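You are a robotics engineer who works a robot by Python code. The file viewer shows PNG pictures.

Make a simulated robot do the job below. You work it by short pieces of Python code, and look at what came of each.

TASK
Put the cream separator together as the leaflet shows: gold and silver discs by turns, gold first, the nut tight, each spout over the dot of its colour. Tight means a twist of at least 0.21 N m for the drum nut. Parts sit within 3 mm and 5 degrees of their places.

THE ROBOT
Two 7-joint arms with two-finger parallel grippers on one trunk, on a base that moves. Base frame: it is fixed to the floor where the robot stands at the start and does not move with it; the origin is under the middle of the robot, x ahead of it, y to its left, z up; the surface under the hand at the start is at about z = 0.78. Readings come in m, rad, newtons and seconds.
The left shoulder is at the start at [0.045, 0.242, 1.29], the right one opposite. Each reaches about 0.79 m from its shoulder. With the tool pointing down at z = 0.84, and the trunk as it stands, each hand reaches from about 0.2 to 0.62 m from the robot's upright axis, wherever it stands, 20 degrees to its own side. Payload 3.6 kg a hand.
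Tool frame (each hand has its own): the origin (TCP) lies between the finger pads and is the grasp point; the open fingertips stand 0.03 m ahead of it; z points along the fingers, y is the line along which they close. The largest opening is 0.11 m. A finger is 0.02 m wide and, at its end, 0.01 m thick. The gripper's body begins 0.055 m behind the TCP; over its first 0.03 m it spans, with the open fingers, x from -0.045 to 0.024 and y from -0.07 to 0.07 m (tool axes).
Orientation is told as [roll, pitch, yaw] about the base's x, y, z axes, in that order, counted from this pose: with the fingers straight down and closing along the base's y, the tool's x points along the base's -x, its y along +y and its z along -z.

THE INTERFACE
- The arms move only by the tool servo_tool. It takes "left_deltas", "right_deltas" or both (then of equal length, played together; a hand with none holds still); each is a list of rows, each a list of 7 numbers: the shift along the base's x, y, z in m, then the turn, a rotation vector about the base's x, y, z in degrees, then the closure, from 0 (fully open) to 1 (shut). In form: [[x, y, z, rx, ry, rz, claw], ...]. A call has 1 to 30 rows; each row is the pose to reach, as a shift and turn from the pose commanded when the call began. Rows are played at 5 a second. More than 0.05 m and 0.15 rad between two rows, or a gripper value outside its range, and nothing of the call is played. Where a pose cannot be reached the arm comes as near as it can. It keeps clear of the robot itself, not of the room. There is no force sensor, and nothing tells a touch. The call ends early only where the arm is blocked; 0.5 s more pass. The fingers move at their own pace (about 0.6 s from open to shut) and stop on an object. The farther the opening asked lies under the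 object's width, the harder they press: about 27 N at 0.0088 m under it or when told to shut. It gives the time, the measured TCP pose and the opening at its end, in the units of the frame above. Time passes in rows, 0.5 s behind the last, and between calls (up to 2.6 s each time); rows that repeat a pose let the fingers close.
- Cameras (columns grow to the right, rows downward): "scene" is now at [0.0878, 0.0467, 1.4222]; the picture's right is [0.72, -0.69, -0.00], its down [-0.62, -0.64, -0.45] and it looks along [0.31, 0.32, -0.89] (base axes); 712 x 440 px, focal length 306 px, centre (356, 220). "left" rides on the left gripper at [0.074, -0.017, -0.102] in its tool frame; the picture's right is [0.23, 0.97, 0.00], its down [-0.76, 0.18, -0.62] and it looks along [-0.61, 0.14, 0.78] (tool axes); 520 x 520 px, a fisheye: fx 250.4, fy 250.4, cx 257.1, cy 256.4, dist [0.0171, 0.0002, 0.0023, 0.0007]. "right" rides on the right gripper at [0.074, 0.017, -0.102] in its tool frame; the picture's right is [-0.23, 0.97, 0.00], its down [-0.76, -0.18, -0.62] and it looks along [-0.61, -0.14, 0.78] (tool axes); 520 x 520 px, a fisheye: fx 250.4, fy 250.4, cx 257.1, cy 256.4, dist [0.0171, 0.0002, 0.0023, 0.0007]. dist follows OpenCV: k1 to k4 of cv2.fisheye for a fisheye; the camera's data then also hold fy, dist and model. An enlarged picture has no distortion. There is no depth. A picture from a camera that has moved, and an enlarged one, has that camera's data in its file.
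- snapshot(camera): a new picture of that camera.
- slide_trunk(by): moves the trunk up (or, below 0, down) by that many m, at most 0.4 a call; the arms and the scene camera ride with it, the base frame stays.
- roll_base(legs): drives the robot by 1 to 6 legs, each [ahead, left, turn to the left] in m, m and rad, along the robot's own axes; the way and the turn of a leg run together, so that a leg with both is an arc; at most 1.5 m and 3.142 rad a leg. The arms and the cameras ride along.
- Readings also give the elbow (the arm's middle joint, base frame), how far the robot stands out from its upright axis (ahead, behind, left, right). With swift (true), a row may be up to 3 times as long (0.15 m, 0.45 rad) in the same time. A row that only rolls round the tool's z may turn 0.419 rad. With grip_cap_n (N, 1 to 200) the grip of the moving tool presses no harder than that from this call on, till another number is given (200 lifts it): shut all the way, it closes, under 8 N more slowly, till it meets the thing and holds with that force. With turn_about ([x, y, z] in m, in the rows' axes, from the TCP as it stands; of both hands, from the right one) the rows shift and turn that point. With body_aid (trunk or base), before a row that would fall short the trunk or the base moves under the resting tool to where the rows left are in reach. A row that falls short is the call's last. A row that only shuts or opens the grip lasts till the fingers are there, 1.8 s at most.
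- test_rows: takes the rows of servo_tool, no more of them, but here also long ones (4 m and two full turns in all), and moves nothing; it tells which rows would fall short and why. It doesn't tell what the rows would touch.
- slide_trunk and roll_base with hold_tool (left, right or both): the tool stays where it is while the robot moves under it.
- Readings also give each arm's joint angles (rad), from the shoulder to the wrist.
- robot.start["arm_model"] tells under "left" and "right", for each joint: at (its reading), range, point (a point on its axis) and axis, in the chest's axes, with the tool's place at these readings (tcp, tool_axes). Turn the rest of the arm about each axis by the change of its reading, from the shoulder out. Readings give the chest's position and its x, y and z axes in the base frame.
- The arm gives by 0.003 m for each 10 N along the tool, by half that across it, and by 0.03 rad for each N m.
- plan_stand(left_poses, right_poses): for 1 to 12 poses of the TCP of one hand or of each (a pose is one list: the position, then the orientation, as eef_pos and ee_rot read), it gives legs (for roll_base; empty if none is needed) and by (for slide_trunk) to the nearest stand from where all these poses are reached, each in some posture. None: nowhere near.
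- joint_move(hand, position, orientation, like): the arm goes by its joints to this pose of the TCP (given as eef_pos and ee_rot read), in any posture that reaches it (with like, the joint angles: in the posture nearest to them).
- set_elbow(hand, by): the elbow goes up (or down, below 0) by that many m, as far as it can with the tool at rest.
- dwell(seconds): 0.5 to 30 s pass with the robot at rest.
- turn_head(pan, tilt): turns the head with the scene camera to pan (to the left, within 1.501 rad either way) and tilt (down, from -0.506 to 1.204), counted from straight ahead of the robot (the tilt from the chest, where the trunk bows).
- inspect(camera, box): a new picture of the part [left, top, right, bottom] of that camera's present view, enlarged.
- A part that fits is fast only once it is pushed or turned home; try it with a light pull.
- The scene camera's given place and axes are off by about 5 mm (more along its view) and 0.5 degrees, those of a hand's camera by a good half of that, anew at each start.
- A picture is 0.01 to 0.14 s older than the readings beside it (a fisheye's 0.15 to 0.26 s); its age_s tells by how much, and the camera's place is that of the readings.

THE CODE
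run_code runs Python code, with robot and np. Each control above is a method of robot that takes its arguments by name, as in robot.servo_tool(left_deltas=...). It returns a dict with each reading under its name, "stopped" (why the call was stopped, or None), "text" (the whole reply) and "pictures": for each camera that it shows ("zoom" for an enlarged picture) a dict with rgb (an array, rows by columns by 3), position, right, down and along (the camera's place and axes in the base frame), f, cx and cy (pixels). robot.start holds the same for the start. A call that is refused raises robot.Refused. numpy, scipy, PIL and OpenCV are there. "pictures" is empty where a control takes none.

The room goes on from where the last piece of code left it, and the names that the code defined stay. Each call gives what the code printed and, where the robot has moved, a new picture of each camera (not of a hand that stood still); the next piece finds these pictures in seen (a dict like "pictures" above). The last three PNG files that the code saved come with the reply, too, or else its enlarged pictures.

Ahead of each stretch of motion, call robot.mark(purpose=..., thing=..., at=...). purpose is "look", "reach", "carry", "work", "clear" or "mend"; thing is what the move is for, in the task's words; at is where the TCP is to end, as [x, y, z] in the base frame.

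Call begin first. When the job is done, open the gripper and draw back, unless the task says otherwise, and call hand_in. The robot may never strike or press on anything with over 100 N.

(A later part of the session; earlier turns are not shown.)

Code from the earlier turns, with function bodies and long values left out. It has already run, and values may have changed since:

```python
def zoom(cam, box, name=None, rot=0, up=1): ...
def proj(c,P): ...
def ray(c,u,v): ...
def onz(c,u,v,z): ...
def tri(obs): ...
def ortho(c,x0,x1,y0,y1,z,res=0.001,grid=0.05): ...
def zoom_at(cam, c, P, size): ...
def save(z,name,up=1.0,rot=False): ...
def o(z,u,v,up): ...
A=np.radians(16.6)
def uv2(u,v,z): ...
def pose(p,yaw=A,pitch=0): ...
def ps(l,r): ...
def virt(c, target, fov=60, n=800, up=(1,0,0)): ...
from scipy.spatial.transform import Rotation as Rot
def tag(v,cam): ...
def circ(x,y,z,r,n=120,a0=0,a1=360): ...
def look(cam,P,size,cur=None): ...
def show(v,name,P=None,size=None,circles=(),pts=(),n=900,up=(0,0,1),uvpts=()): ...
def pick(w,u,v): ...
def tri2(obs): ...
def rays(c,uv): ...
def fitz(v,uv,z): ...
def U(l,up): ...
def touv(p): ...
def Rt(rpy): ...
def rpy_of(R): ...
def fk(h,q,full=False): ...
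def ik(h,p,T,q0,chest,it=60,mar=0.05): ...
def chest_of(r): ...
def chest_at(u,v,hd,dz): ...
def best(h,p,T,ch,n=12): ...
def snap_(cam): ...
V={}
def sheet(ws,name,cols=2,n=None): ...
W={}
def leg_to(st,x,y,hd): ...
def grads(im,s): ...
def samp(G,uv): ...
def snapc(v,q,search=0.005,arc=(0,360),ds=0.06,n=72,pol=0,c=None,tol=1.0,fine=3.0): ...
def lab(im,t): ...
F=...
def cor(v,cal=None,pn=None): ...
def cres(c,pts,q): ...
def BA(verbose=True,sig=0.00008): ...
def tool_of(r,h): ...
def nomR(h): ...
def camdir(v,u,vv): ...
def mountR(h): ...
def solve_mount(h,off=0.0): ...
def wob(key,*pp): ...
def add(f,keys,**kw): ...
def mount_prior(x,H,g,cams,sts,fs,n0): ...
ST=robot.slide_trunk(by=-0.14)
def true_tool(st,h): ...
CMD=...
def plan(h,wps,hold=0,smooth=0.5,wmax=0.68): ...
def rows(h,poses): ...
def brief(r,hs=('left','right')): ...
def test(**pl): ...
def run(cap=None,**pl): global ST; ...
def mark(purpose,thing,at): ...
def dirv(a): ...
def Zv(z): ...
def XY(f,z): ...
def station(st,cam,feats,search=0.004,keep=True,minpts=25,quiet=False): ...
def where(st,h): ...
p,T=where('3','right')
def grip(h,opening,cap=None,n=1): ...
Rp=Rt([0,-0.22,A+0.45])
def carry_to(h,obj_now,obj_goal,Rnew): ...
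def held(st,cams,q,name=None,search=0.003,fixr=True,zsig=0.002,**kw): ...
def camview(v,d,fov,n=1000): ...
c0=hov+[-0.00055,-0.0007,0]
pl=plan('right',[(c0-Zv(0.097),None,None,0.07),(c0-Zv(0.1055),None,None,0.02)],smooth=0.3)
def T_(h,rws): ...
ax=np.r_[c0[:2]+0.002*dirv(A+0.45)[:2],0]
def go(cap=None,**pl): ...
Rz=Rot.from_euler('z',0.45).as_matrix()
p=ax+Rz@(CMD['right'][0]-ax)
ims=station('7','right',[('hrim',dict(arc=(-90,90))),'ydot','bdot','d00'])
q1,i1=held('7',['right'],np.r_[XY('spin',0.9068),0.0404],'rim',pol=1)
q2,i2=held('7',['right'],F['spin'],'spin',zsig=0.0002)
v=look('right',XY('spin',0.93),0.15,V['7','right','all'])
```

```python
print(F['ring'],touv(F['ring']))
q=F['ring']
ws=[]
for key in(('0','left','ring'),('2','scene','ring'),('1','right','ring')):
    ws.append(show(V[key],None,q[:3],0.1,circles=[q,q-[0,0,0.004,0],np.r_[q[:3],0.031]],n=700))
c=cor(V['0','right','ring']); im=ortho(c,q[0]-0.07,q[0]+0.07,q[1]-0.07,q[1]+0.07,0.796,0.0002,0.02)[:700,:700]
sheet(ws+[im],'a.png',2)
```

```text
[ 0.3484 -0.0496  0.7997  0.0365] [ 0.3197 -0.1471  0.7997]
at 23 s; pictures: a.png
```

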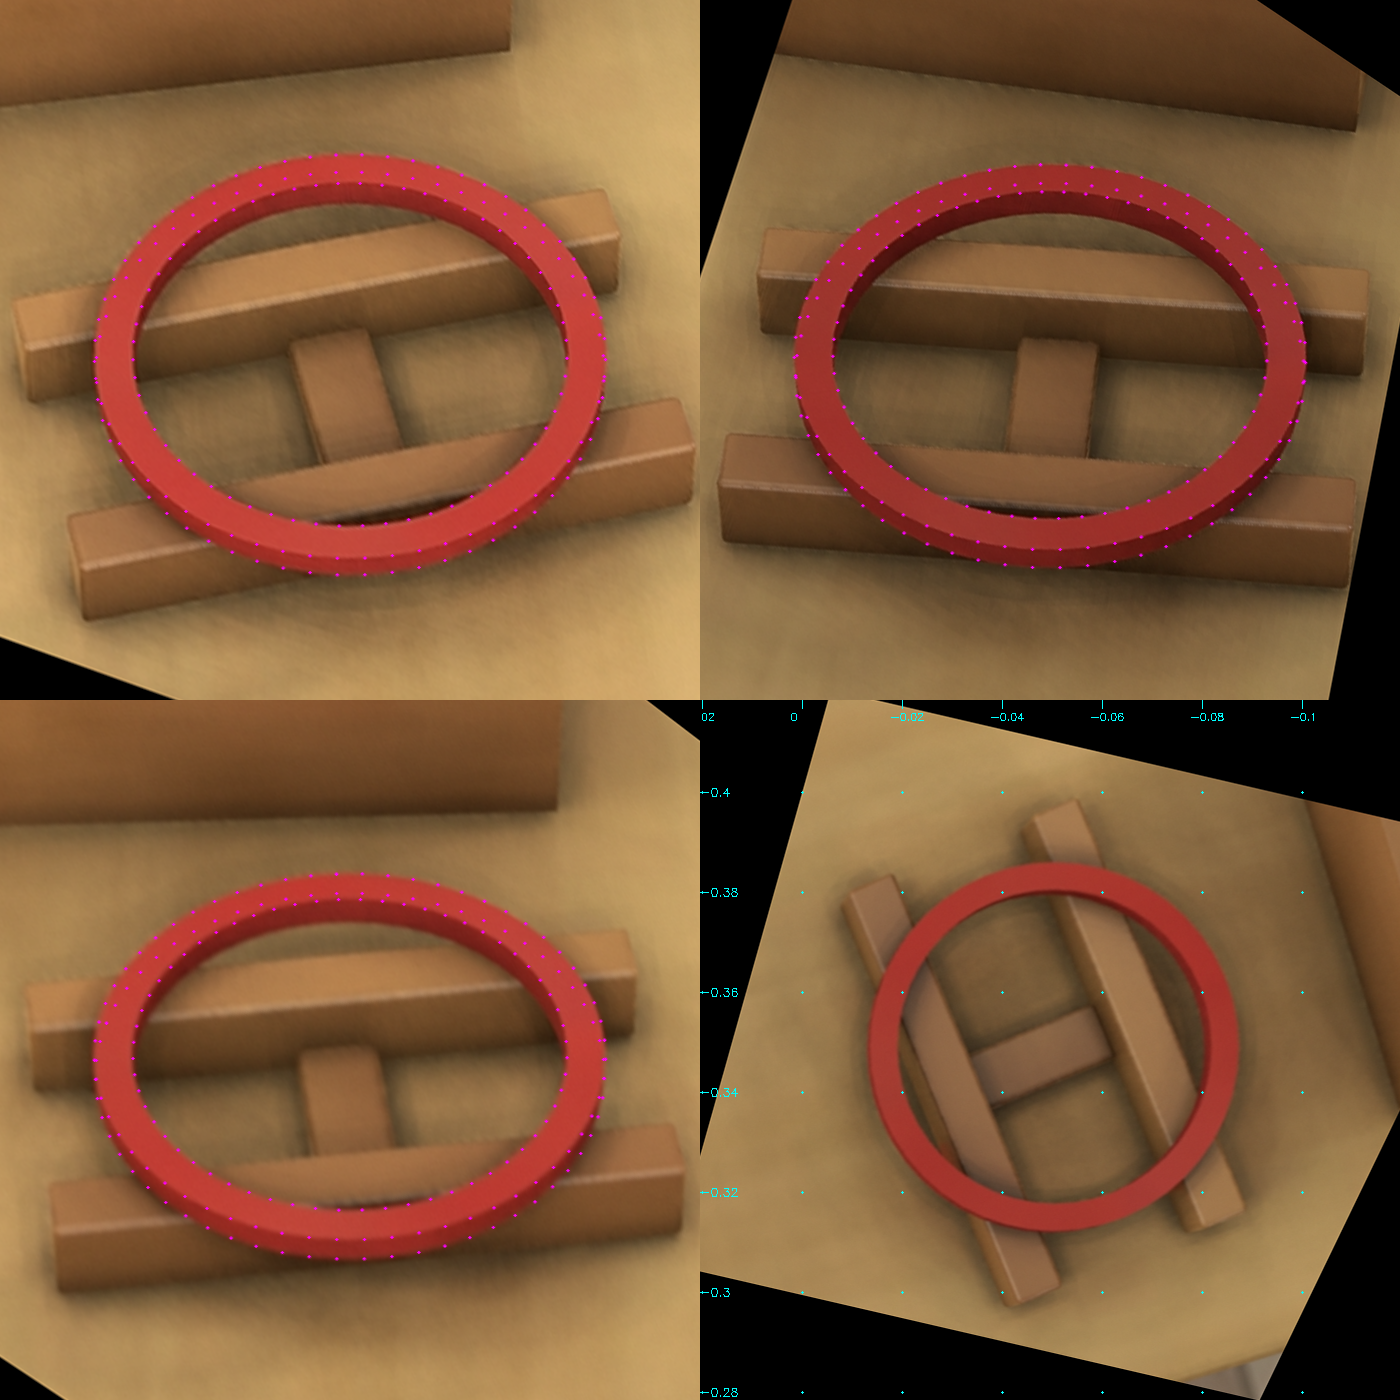

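```python
CMD['right'][0]=CMD['right'][0]+[-0.0005,0,0.001]
p0=CMD['right'][0].copy()
mark('clear','drum base',p0+Zv(0.08))
go(right=plan('right',[(p0+Zv(0.002),None,0.045,0.1,0.4),(p0+Zv(0.08),None,0.06,0.15)],smooth=0.3))
g=XY('ring',0.824); Rg=Rt([0,0,0.39])
mark('reach','red ring',g)
go(right=plan('right',[(np.r_[0.33,0.15,1.0],Rt([0,-0.05,0.7]),0.09,0.22),(g+Zv(0.08),Rg,0.09,0.22),(g,Rg,0.09,0.09)]))
ims=station('8','right',[('ring',dict(arc=(-60,60)))],keep=False)
p,T=where('8','right')
ims+=station('8','scene',['spin','ydot','bdot','hoodtop','yhole','d00','d21'])
q1,i1=held('8',['scene'],np.r_[XY('spin',0.9068),0.0404],'rim',pol=1)
v=look('right',XY('ring',0.80),0.13,V['8','right','all']); v['st']=('8','right'); show(v,'a.png',XY('ring',0.80),0.13,circles=[F['ring']],pts=[p+T@[0,s*0.045,0.03] for s in(1,-1)])
sheet(ims+i1,'b.png',5)
```

```text
7 rows: every row is in reach
stopped: None t 25.2 chest [0.0454, 0.2983, 1.1523]
right err mm [ 0.2  0.6 -4.6] mrad [ 0.6 -1.3  4.1] w 0.06 q [2.241, 0.187, -1.723, 2.164, 2.138, -1.361, 1.435] elbow [0.4068, 0.1208, 1.2896]
18 rows: right hand would fall short: row 5, 6, 7, 8, 9, 10, 11, 12, 13, 14, 15, 16, 17, 18 (row 5: joint 4 at its end (1 is at the shoulder); short by 0.012 m and 0.017 rad; another posture of the arm reaches the last pose; with body_aid the robot looks for a place from which the rows are in reach)
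Traceback (most recent call last):
  File "code42", line 8, in <module>
    go(right=plan('right',[(np.r_[0.33,0.15,1.0],Rt([0,-0.05,0.7]),0.09,0.22),(g+Zv(0.08),Rg,0.09,0.22),(g,Rg,0.09,0.09)]))
    ~~^^^^^^^^^^^^^^^^^^^^^^^^^^^^^^^^^^^^^^^^^^^^^^^^^^^^^^^^^^^^^^^^^^^^^^^^^^^^^^^^^^^^^^^^^^^^^^^^^^^^^^^^^^^^^^^^^^^^^
  File "code40", line 4, in go
    if 'every row' not in r['text']: raise RuntimeError('not in reach')
                                     ^^^^^^^^^^^^^^^^^^^^^^^^^^^^^^^^^^
RuntimeError: not in reach
at 25 s; pictures: scene, right
```

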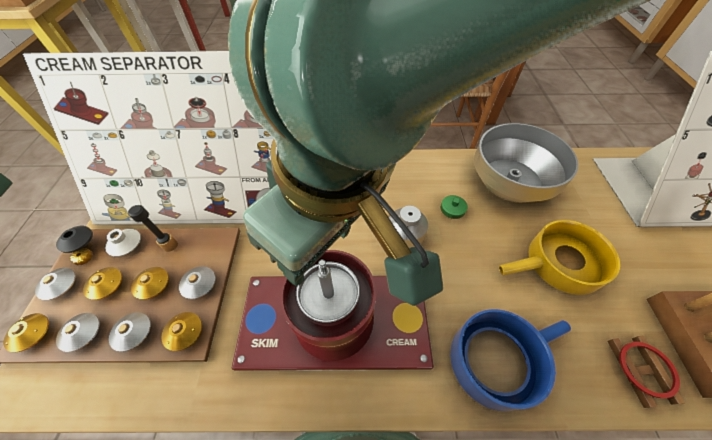

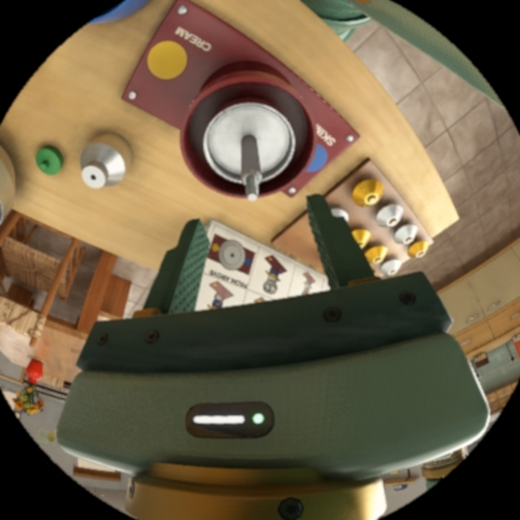

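```python
pl=plan('right',[(np.r_[0.39,0.27,1.02],Rt([0,-0.08,0.85]),0.09,0.22),(np.r_[0.43,0.10,0.95],Rt([0,0,0.5]),0.09,0.22),(g+Zv(0.045)+0.008*dirv(0),Rg,0.09,0.2),(g+Zv(0.02),Rg,0.09,0.09),(g,Rg,0.09,0.06)])
r=test(right=pl)
Rp=Rt([0,0,A+0.8])
r=test(right=pl+plan('right',[(XY('spin',1.03),Rp,0.09,0.22),(XY('spin',0.937),Rp,0.09,0.22)])[:0])
r=test(right=plan('right',[(XY('spin',1.03),Rp,0.09,0.22),(XY('spin',0.937),Rp,0.09,0.22)]))
r=test(left=plan('left',[(XY('spin',1.05),Rt([0,0,A-0.7]),0.09,0.22),(XY('spin',0.937),None,0.09,0.22)]))
```

```text
19 rows: every row is in reach
19 rows: every row is in reach
7 rows: every row is in reach
14 rows: left hand would fall short: row 9, 10, 11, 12, 13, 14 (row 9: the arm would meet the other arm; short by 0.011 m and 0.017 rad; the last pose is in reach with the trunk moved by 0.15 m; with body_aid the robot looks for a place from which the rows are in reach)
at 25 s; pictures: scene
```

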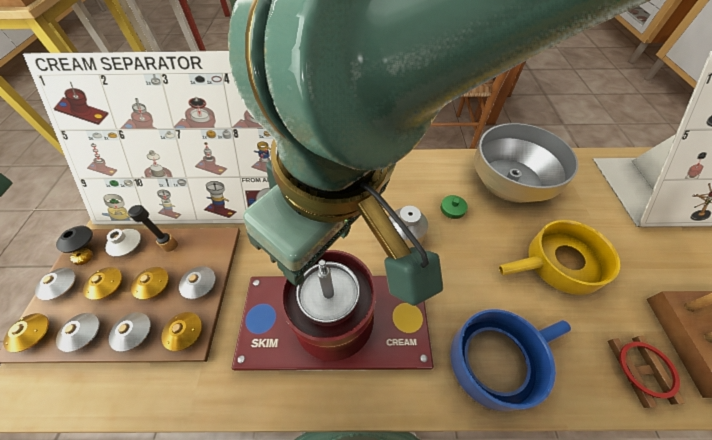

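```python
ims=station('7b','right',['spin',('hrim',dict(arc=(-90,90))),'ydot','hoodtop'])
where('7b','right')
go(right=pl)
ims=station('8','right',[('ring',dict(arc=(-60,60)))],keep=False)
p,T=where('8','right')
ims+=station('8','scene',['spin','ydot','bdot','hoodtop','d00','d21'])
q1,i1=held('8',['scene'],np.r_[XY('spin',0.9068),0.0404],'rim',pol=1)
v=look('right',XY('ring',0.80),0.13,V['8','right','all']); v['st']=('8','right'); show(v,'a.png',XY('ring',0.80),0.13,circles=[F['ring']],pts=[p+T@[0,s*0.045,0.03] for s in(1,-1)])
sheet(ims+i1,'b.png',5)
```

```text
7b right dpose [ 0.77 -0.07  0.11 -0.23  0.41  1.22] {'spin': (72, 0.04), 'hrim': (68, 0.11), 'ydot': (72, 0.06), 'hoodtop': (72, 0.04)}
right true-cmd mm [-0.26 -0.77 -1.83] mrad [-0.  -0.1  1.3]
19 rows: every row is in reach
stopped: None t 29.5 chest [0.045, 0.298, 1.1528]
right err mm [-0.   0.6 -4.2] mrad [5.9 1.4 2. ] w 0.0897 q [1.772, 1.829, -2.162, 2.361, 1.538, -1.396, 0.913] elbow [0.1654, -0.2396, 1.1277]
8 right dpose [ 1.    0.41 -0.33 -0.11  0.42  0.05] {'ring': (72, 0.05)}
right true-cmd mm [ 0.11  1.53 -2.25] mrad [3.1 0.8 0.6]
8 scene dpose [-0.06 -0.22  0.   -0.35  0.16 -0.  ] {'spin': (69, 0.02), 'ydot': (72, 0.05), 'bdot': (72, 0.04), 'hoodtop': (72, 0.05), 'd00': (64, 0.05), 'd21': (70, 0.03)}
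rim [288.05 408.   907.39  40.41] off axis mm [-0.46 -0.17] [('scene', 69, 0.06)]
at 29 s; pictures: scene, right, a.png, b.png
```

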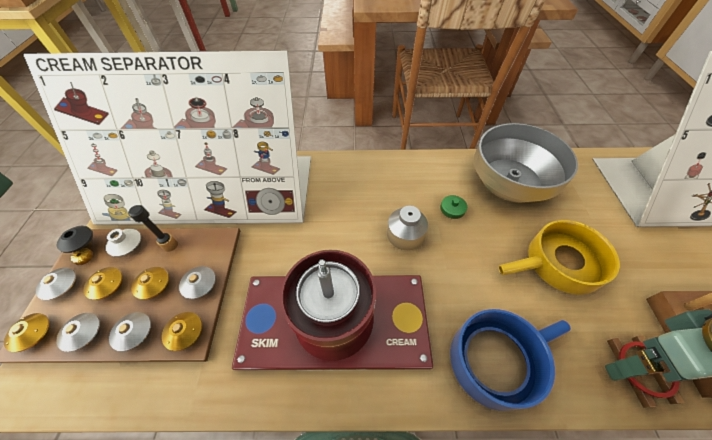

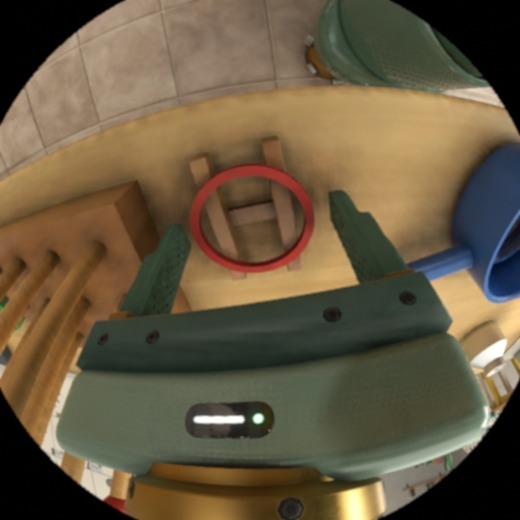

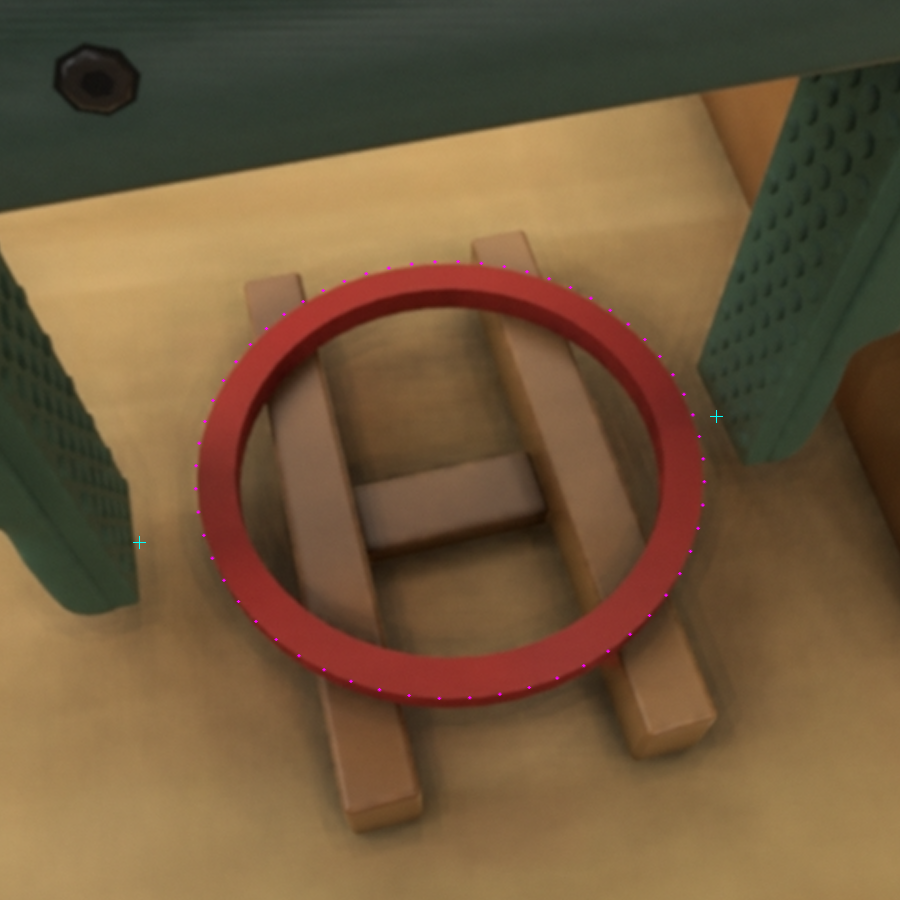

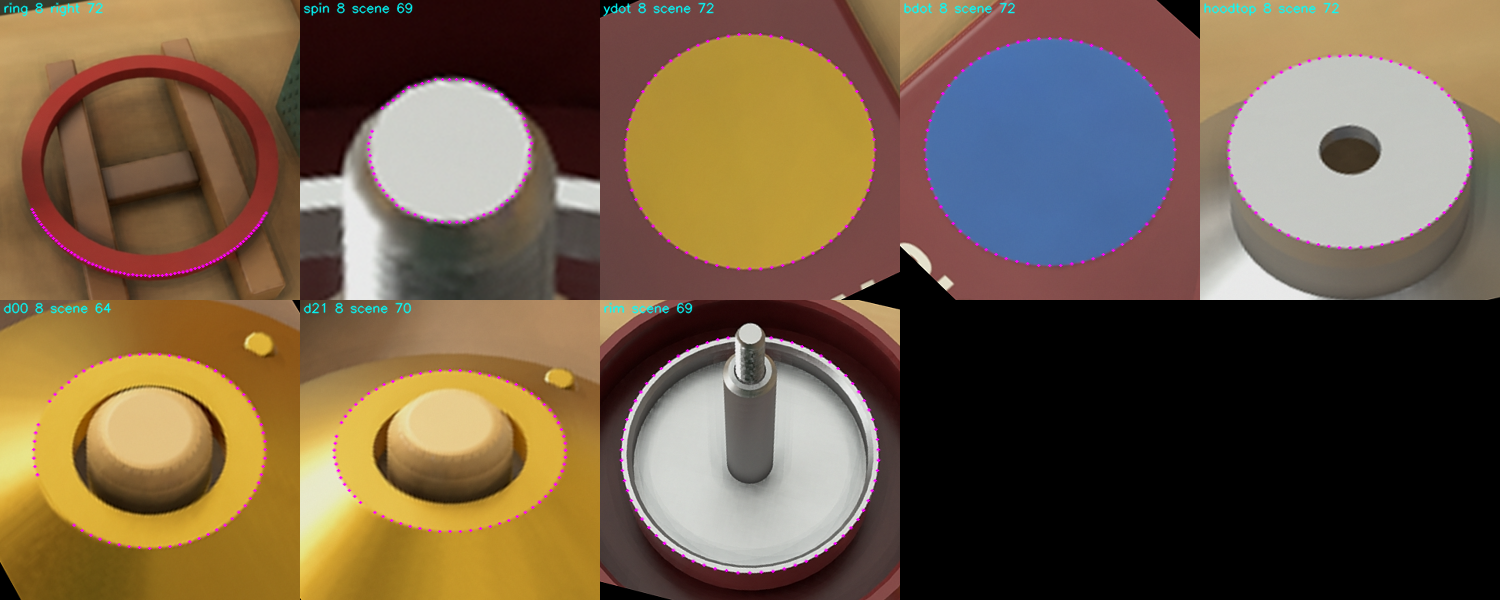

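```python
CMD['right'][0]=CMD['right'][0]+[0,0,-0.002]
g2=XY('ring',0.8243)+[0,-0.0013,0]
go(cap=15,right=[[g2,Rg,0.083],[g2,Rg,0.078]])
grip('right',0.0)
DC=np.array([0.2882,0.4080])
hov=np.r_[DC,0.945]
mark('carry','red ring',np.r_[DC,0.938])
pl=plan('right',[(g2+Zv(0.04)+0.004*dirv(0),None,None,0.1),(np.r_[0.43,0.10,0.95],Rt([0,0,0.5]),None,0.2),(np.r_[0.39,0.28,1.04],Rt([0,0,0.85]),None,0.22),(np.r_[DC,1.045],Rp,None,0.18),(np.r_[DC,1.0],Rp,None,0.1),(hov,Rp,None,0.08)])
go(right=pl)
ims=station('9','right',[('hrim',dict(arc=(-90,90))),'ydot','hoodtop','d00'])
p,T=where('9','right')
q1,i1=held('9',['right'],np.r_[DC,p[2]-0.0246,0.0365],'ring',arc=(-70,70),zsig=0.0005)
v=look('right',XY('spin',0.92),0.14,V['9','right','all']); v['st']=('9','right'); show(v,'a.png',XY('spin',0.92),0.14,circles=[q1,np.r_[q1[:3],0.031],np.r_[DC,0.907,0.0404]],n=1100)
sheet(ims+i1,'b.png',5)
```

```text
2 rows: every row is in reach
stopped: None t 30.6 chest [0.0451, 0.298, 1.1528]
right err mm [ 1.7  1.2 -2.4] mrad [7.8 2.1 2. ] w 0.0802 q [1.77, 1.836, -2.152, 2.36, 1.55, -1.403, 0.904] elbow [0.1643, -0.2408, 1.1313]
stopped: None t 31.9 chest [0.045, 0.2981, 1.1528]
right err mm [ 1.6  1.2 -1.9] mrad [5.2 3.2 2. ] w 0.0723 q [1.768, 1.834, -2.149, 2.361, 1.552, -1.407, 0.908] elbow [0.1643, -0.2408, 1.1313]
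25 rows: every row is in reach
stopped: None t 37.4 chest [0.045, 0.2974, 1.1511]
right err mm [ 1.7  0.1 -2.1] mrad [-0.9  0.5 -0.7] w 0.0723 q [1.904, 0.084, -1.738, 2.011, 2.135, -1.635, 1.597] elbow [0.4323, 0.1645, 1.1902]
9 right dpose [ 1.19  0.47 -0.69 -3.15 -1.8   0.24] {'hrim': (63, 0.09), 'ydot': (72, 0.05), 'hoodtop': (72, 0.04), 'd00': (70, 0.06)}
right true-cmd mm [-0.26  0.29 -0.15] mrad [-2.   0.6 -1.1]
ring [287.51 408.03 918.72  36.45] off axis mm [-1.   -0.14] [('right', 63, 0.14)]
at 37 s; pictures: scene, right, a.png, b.png
```

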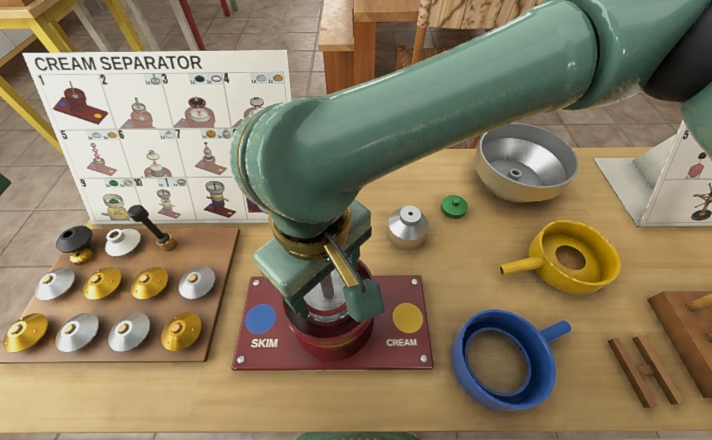

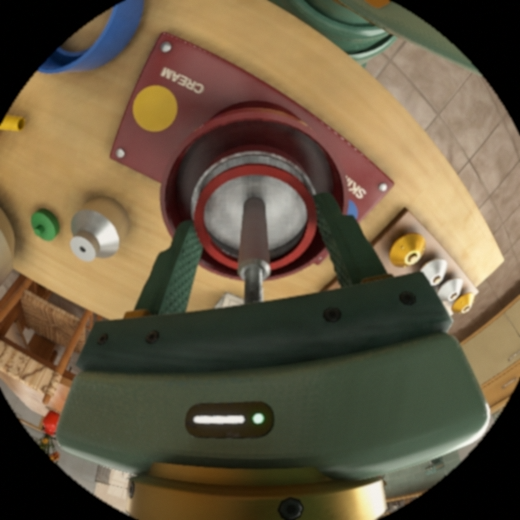

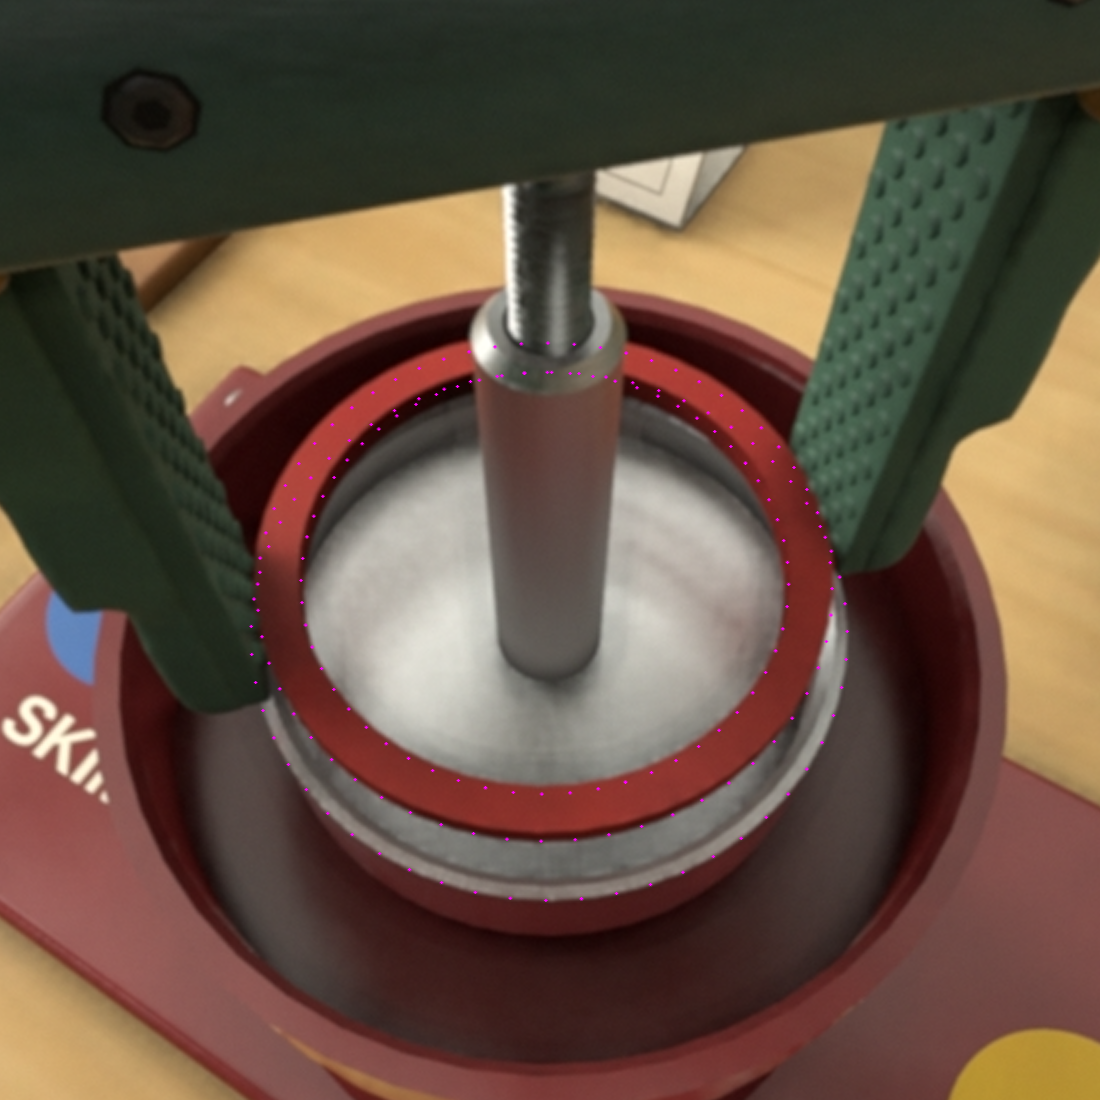

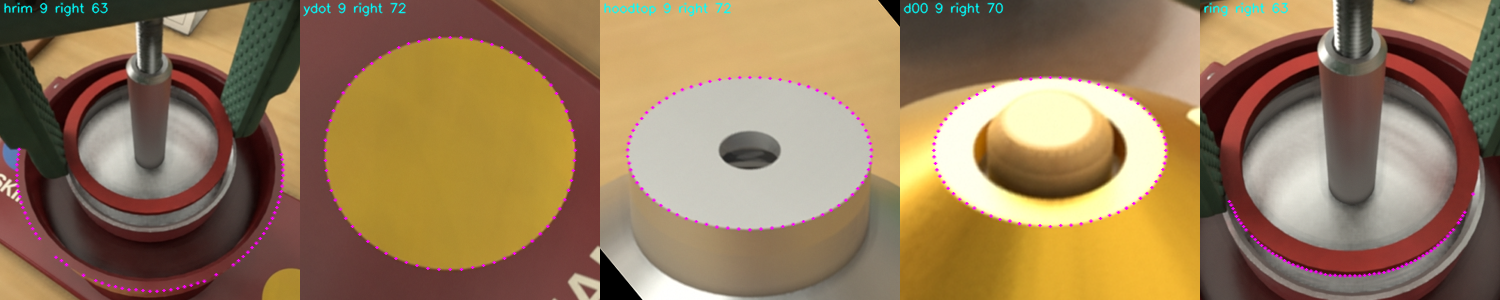

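```python
q1,i1=held('9',['right'],np.r_[DC,p[2]-0.0246,0.031],'ringin',arc=(-100,100),zsig=0.0003,pol=1)
e=q1[:2]-DC; print(e)
assert np.linalg.norm(e)<0.0015
t=np.r_[hov[:2]-e,0.9385]
go(right=plan('right',[(t,None,None,0.02)],smooth=0.3))
mark('clear','red ring',t+Zv(0.085))
go(right=[[t,Rp,0.080]]*3)
cur=snap_('right'); v=look('right',XY('spin',0.91),0.12,cur); show(v,'a.png',XY('spin',0.91),0.12,circles=[np.r_[DC,0.897,0.031]],n=1000)
```

```text
ringin [287.78 408.38 920.29  31.01] off axis mm [-0.73  0.21] [('right', 48, 0.04)]
[-0.0004  0.0004]
4 rows: every row is in reach
stopped: None t 38.4 chest [0.0451, 0.2975, 1.1511]
right err mm [ 0.7  0.7 -2.4] mrad [-0.9  0.5 -0.7] w 0.0723 q [1.89, 0.084, -1.749, 2.009, 2.115, -1.628, 1.593] elbow [0.4295, 0.1639, 1.1833]
3 rows: every row is in reach
stopped: None t 39.4 chest [0.045, 0.2975, 1.1511]
right err mm [-0.6  0.2 -2.5] mrad [-0.9  0.5 -0.7] w 0.0806 q [1.89, 0.086, -1.749, 2.011, 2.115, -1.628, 1.593] elbow [0.4313, 0.1614, 1.1849]
at 39 s; pictures: scene, right, a.png
```

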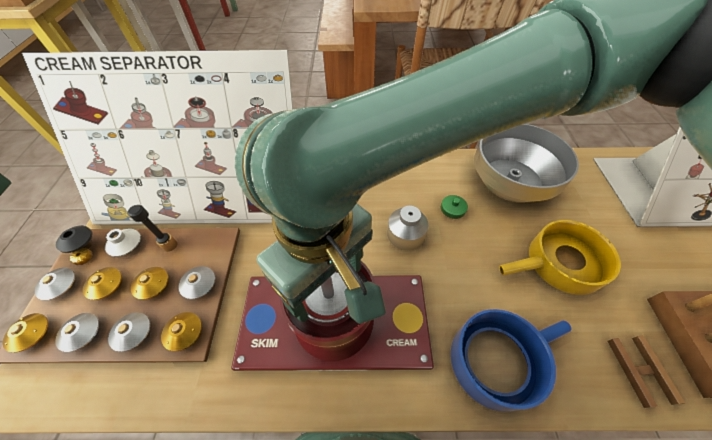

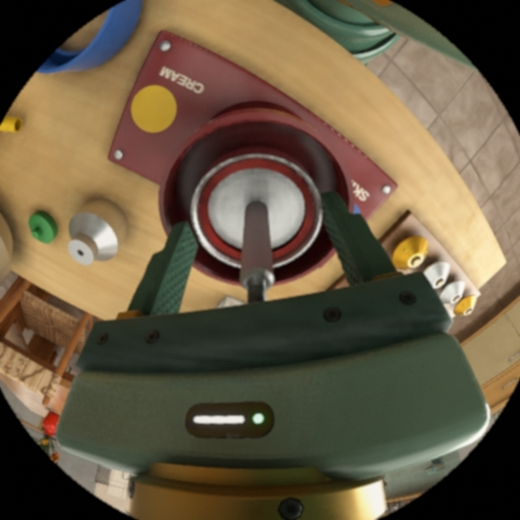

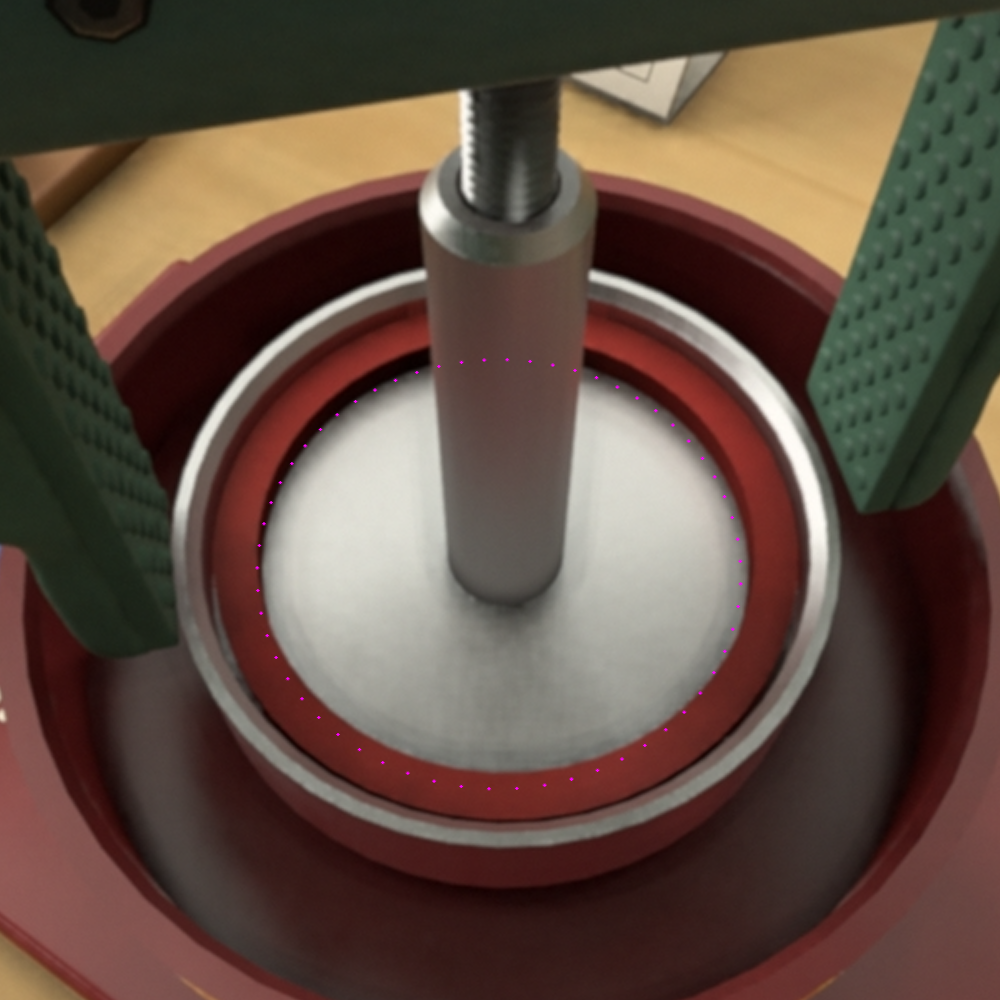

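```python
p,e=tri2([(V['8','scene','all'],24,53),(V['0','left','all'],519-84/2.4,519-563/2.4),(V['1','scene','all'],101,112)]); print('leaflet top left',touv(p),e)
print('bottom right',touv(onz(cor(V['8','scene','all']),302,221,0.782)))
for f in('distrim','whiterim','plugtop','nuthole','e00','e31'): print(f,F[f],touv(F[f]))
p4,T4=true_tool('4','left'); print(p4,rpy_of(T4),CMD['left'][0])
t=CMD['right'][0]
plr=plan('right',[(t+Zv(0.09),None,0.08,0.15),(uv2(0.47,0.17,1.04),Rt([0,0,A+0.55]),0.08,0.2),(uv2(0.51,0.05,1.0),Rt([0,0,A+0.3]),0.08,0.2)])
g=XY('distrim',0.8455); Rg=Rt([0,0,A-0.15])
pll=plan('left',[(g+Zv(0.10)-0.015*dirv(A),Rg,0.072,0.2),(g+Zv(0.04),Rg,0.072,0.12),(g,Rg,0.072,0.07)])
r=test(left=pll,right=plr)
```

```text
leaflet top left [0.7281 0.7964 1.0468] [0.0011101965529313545, 0.0007158804794882325, 0.0013656316855192704]
bottom right [0.5899 0.3821 0.782 ]
distrim [0.2811 0.8992 0.8212 0.0279] [0.5262 0.7814 0.8212]
whiterim [0.3047 0.8228 0.8068 0.0291] [0.5271 0.7014 0.8068]
plugtop [0.33   0.7462 0.9042 0.0085] [0.5294 0.6208 0.9042]
nuthole [0.2601 0.8816 0.8063 0.0041] [0.5011 0.7706 0.8063]
e00 [0.1991 0.6228 0.8069 0.0289] [0.3688 0.54   0.8069]
e31 [0.2046 0.8752 0.8073 0.029 ] [0.4461 0.7803 0.8073]
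[0.2171 0.7553 1.1002] [0.0019 0.0019 0.2892] [0.2165 0.755  1.0998]
14 rows: every row is in reach
at 39 s; pictures: scene
```

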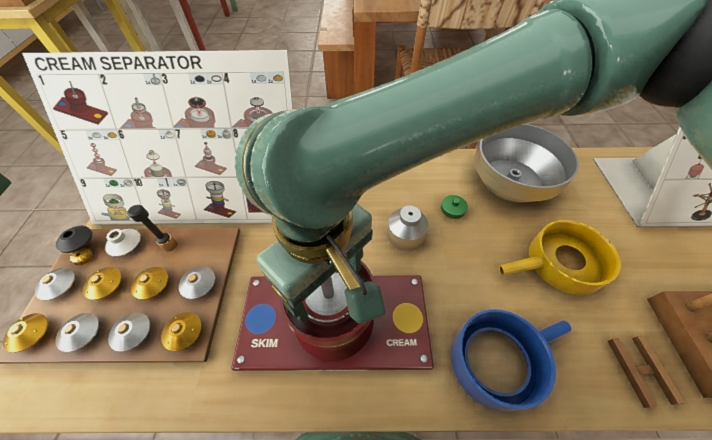

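```python
CMD['left'][0]=CMD['left'][0]+[0.0003,0.0002,0]
pll=plan('left',[(g+Zv(0.10)-0.015*dirv(A),Rg,0.072,0.2),(g+Zv(0.04),Rg,0.072,0.12),(g,Rg,0.072,0.07)])
mark('reach','black distributor',g)
go(left=pll,right=plr)
ims=station('10','left',[('distrim',dict(arc=(80,280))),'disthole','d31','d21','nuthole','whitehole'])
p,T=where('10','left'); print('in tool',T.T@(F['distrim'][:3]-p))
ims+=station('10','scene',['spin','ydot','bdot','hoodtop','d00','d10','hrimin'])
q1,i1=held('10',['scene'],np.r_[DC,0.9005,0.031],'ringin',arc=(-100,100),pol=1)
q2,i2=held('10',['scene'],np.r_[DC,0.907,0.0404],'rim',pol=1)
ws=[]
for sgn in(1,-1):
    P=p+T@[0,sgn*(ST['left_width']/2+0.002),0.024]; v=look('left',P,0.04,V['10','left','all']); v['st']=('10','left')
    cs=[p+T@[x,sgn*(ST['left_width']/2+0.0006),0.03] for x in(-0.0096,0,0.0096)]
    w=show(v,None,P,0.04,pts=cs,n=650); W['ft10',sgn]=w; ws.append(w)
sheet(ws,'b.png',2); sheet(ims+i1+i2,'a.png',5)
```

```text
14 rows: every row is in reach
stopped: None t 43.3 chest [0.0453, 0.2974, 1.1506]
left err mm [-0.6  1.3 -1.5] mrad [-5.4  2.3  0.3] w 0.0722 q [1.752, 1.307, -1.934, 1.511, 2.011, -1.435, 0.461] elbow [0.0143, 0.8483, 1.1331]
right err mm [-0.3  0.1 -0.9] mrad [-0.   3.6  0.3] w 0.0806 q [2.03, 0.895, -1.766, 2.032, 2.314, -1.831, 1.391] elbow [0.3991, -0.0817, 1.1992]
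10 left dpose [ 0.97 -0.38 -0.34  1.26  1.78  2.3 ] {'distrim': (65, 0.04), 'disthole': (58, 0.08), 'd31': (70, 0.14), 'd21': (69, 0.04), 'whitehole': (72, 0.11)}
left true-cmd mm [-0.5   0.07 -0.44] mrad [-6.2  5.8  0.1]
in tool [-0.0006 -0.      0.0239]
10 scene dpose [-0.04 -0.15 -0.05 -0.1   0.27 -0.1 ] {'spin': (70, 0.03), 'ydot': (72, 0.05), 'bdot': (72, 0.07), 'hoodtop': (72, 0.03), 'd00': (66, 0.04), 'd10': (65, 0.13), 'hrimin': (72, 0.09)}
ringin [288.51 408.44 901.45  31.02] off axis mm [0.01 0.26] [('scene', 61, 0.06)]
rim [288.08 407.98 907.46  40.41] off axis mm [-0.42 -0.19] [('scene', 69, 0.06)]
at 43 s; pictures: scene, right, left, b.png, a.png
```

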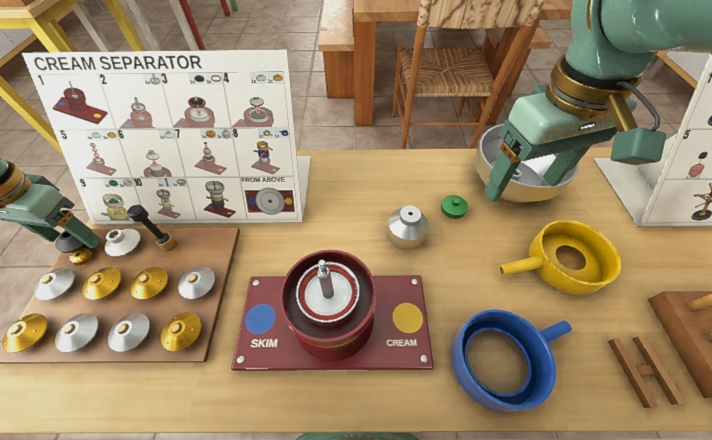

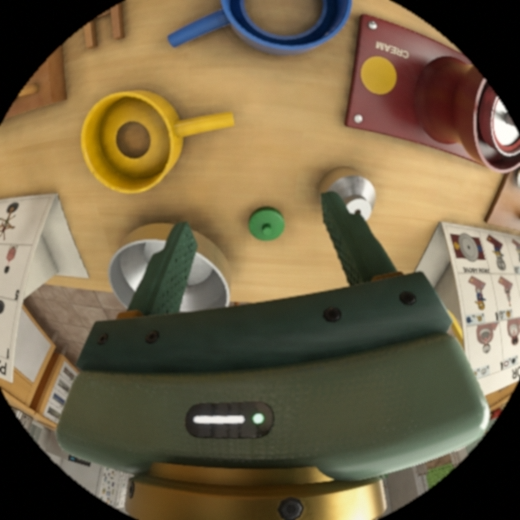

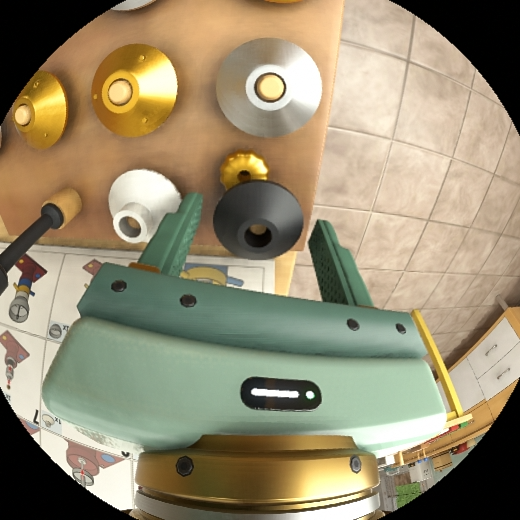

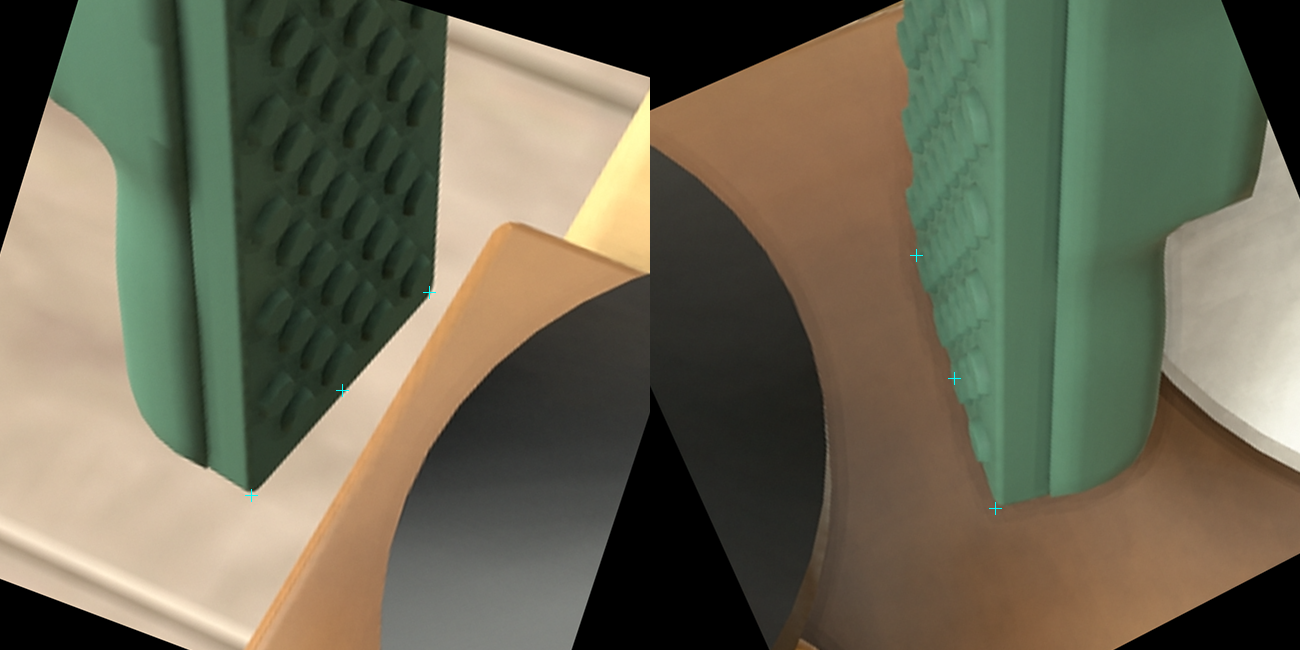

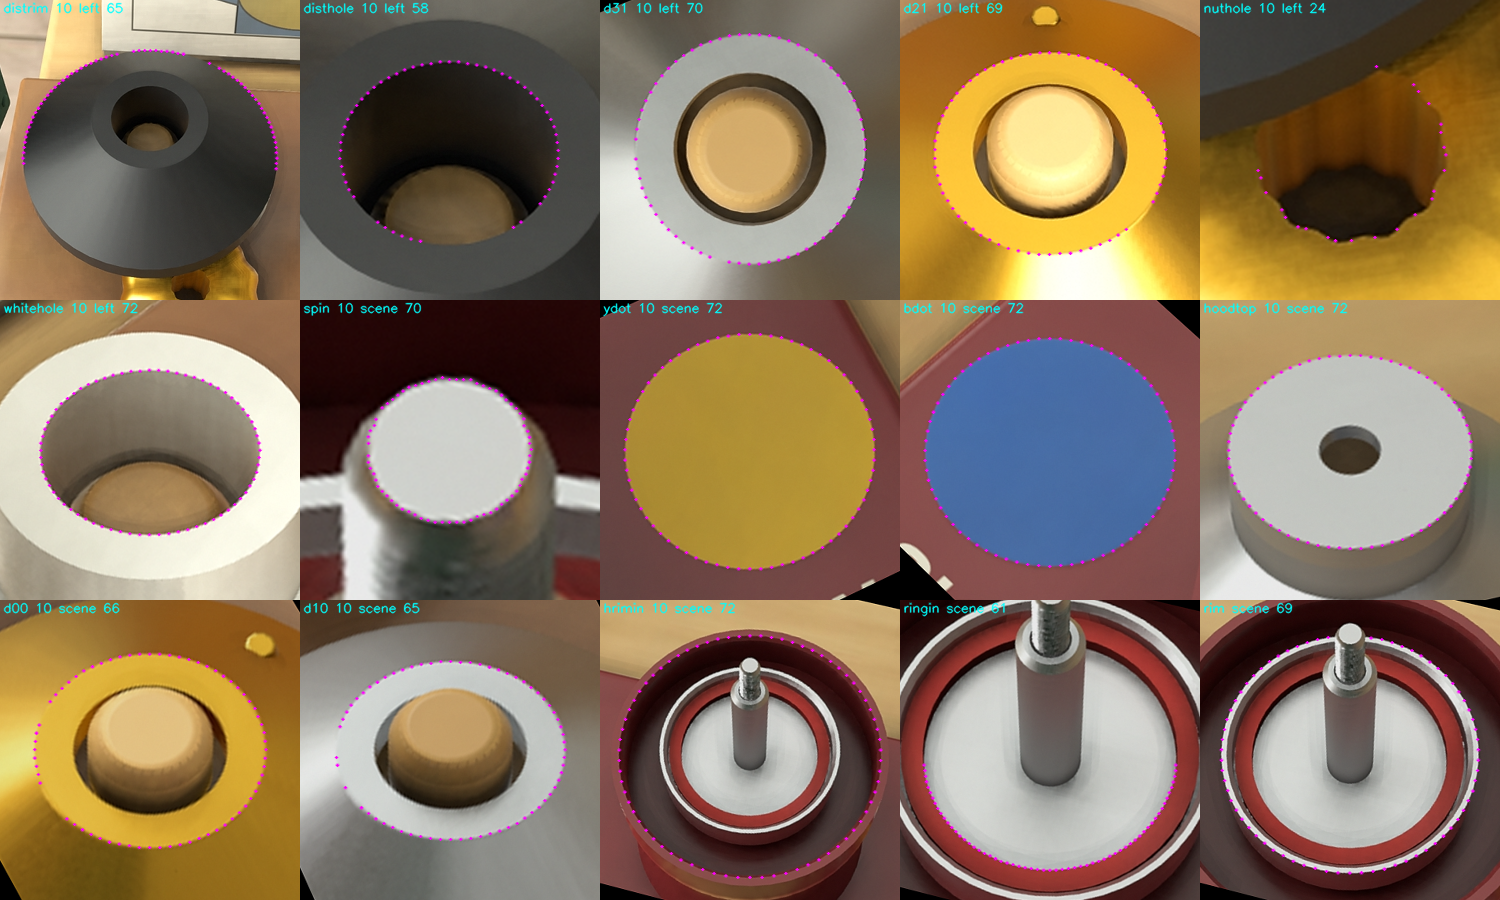

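```python
RL=Rt([0,0,A-0.7])
TC=np.array([0.2882,0.4080])
hov=np.r_[TC,0.996]
CMD['left'][2]=0
pl=plan('left',[(g+Zv(0.045),None,None,0.09),(np.r_[0.285,0.78,1.0],Rt([0,0,A-0.3]),None,0.2),(np.r_[TC+[0,0.06],1.04],RL,None,0.22),(np.r_[TC,1.04],RL,None,0.12),(np.r_[TC,1.028],RL,None,0.05),(hov,RL,None,0.05)],smooth=0.4)
r=test(left=pl+[[np.r_[TC,0.937],RL,0]])
if 'every row' in r['text']:
    grip('left',0.0,cap=15)
    mark('carry','black distributor',np.r_[TC,0.938])
    go(left=pl)
    ims=station('11','left',['spin',('hrim',dict(arc=(-90,90))),'bdot','d00','hoodtop'])
    p,T=where('11','left')
    q1,i1=held('11',['left'],np.r_[TC,p[2]-0.0239,0.0279],'rim',arc=(70,290),zsig=0.0004)
    q2,i2=held('11',['left'],np.r_[TC,p[2]-0.0109,0.0078],'hole',zsig=0.0004,pol=-1)
    v=look('left',XY('spin',0.96),0.11,V['11','left','all']); v['st']=('11','left'); show(v,'a.png',XY('spin',0.96),0.11,circles=[q1,q2,np.r_[DC,0.907,0.0404]],n=1000)
    sheet(ims+i1+i2,'b.png',4)
```

```text
24 rows: every row is in reach
stopped: None t 44.6 chest [0.0454, 0.2974, 1.1506]
left err mm [-0.6 -0.9  0. ] mrad [-4.2  1.4  2.3] w 0.0547 q [1.752, 1.312, -1.93, 1.52, 2.005, -1.431, 0.463] elbow [0.0166, 0.8497, 1.137]
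23 rows: every row is in reach
stopped: None t 49.6 chest [0.0451, 0.2971, 1.1516]
left err mm [-0.4 -0.5  0.2] mrad [-1.2 -2.8 -0.7] w 0.0547 q [2.096, 0.333, -1.737, 2.217, 2.278, -1.597, 1.606] elbow [0.2493, 0.6883, 1.2438]
11 left dpose [ 0.11 -0.39 -2.01 -0.23  0.93  0.99] {'spin': (35, 0.13), 'hrim': (65, 0.12), 'bdot': (72, 0.08), 'd00': (72, 0.05)}
left true-cmd mm [-1.36 -0.67  1.61] mrad [-1.6 -0.6  1.1]
rim [287.67 406.84 973.71  27.9 ] off axis mm [-0.84 -1.33] [('left', 57, 0.04)]
hole [287.61 406.91 986.82   7.91] off axis mm [-0.9  -1.26] [('left', 65, 0.04)]
at 50 s; pictures: scene, left, a.png, b.png
```

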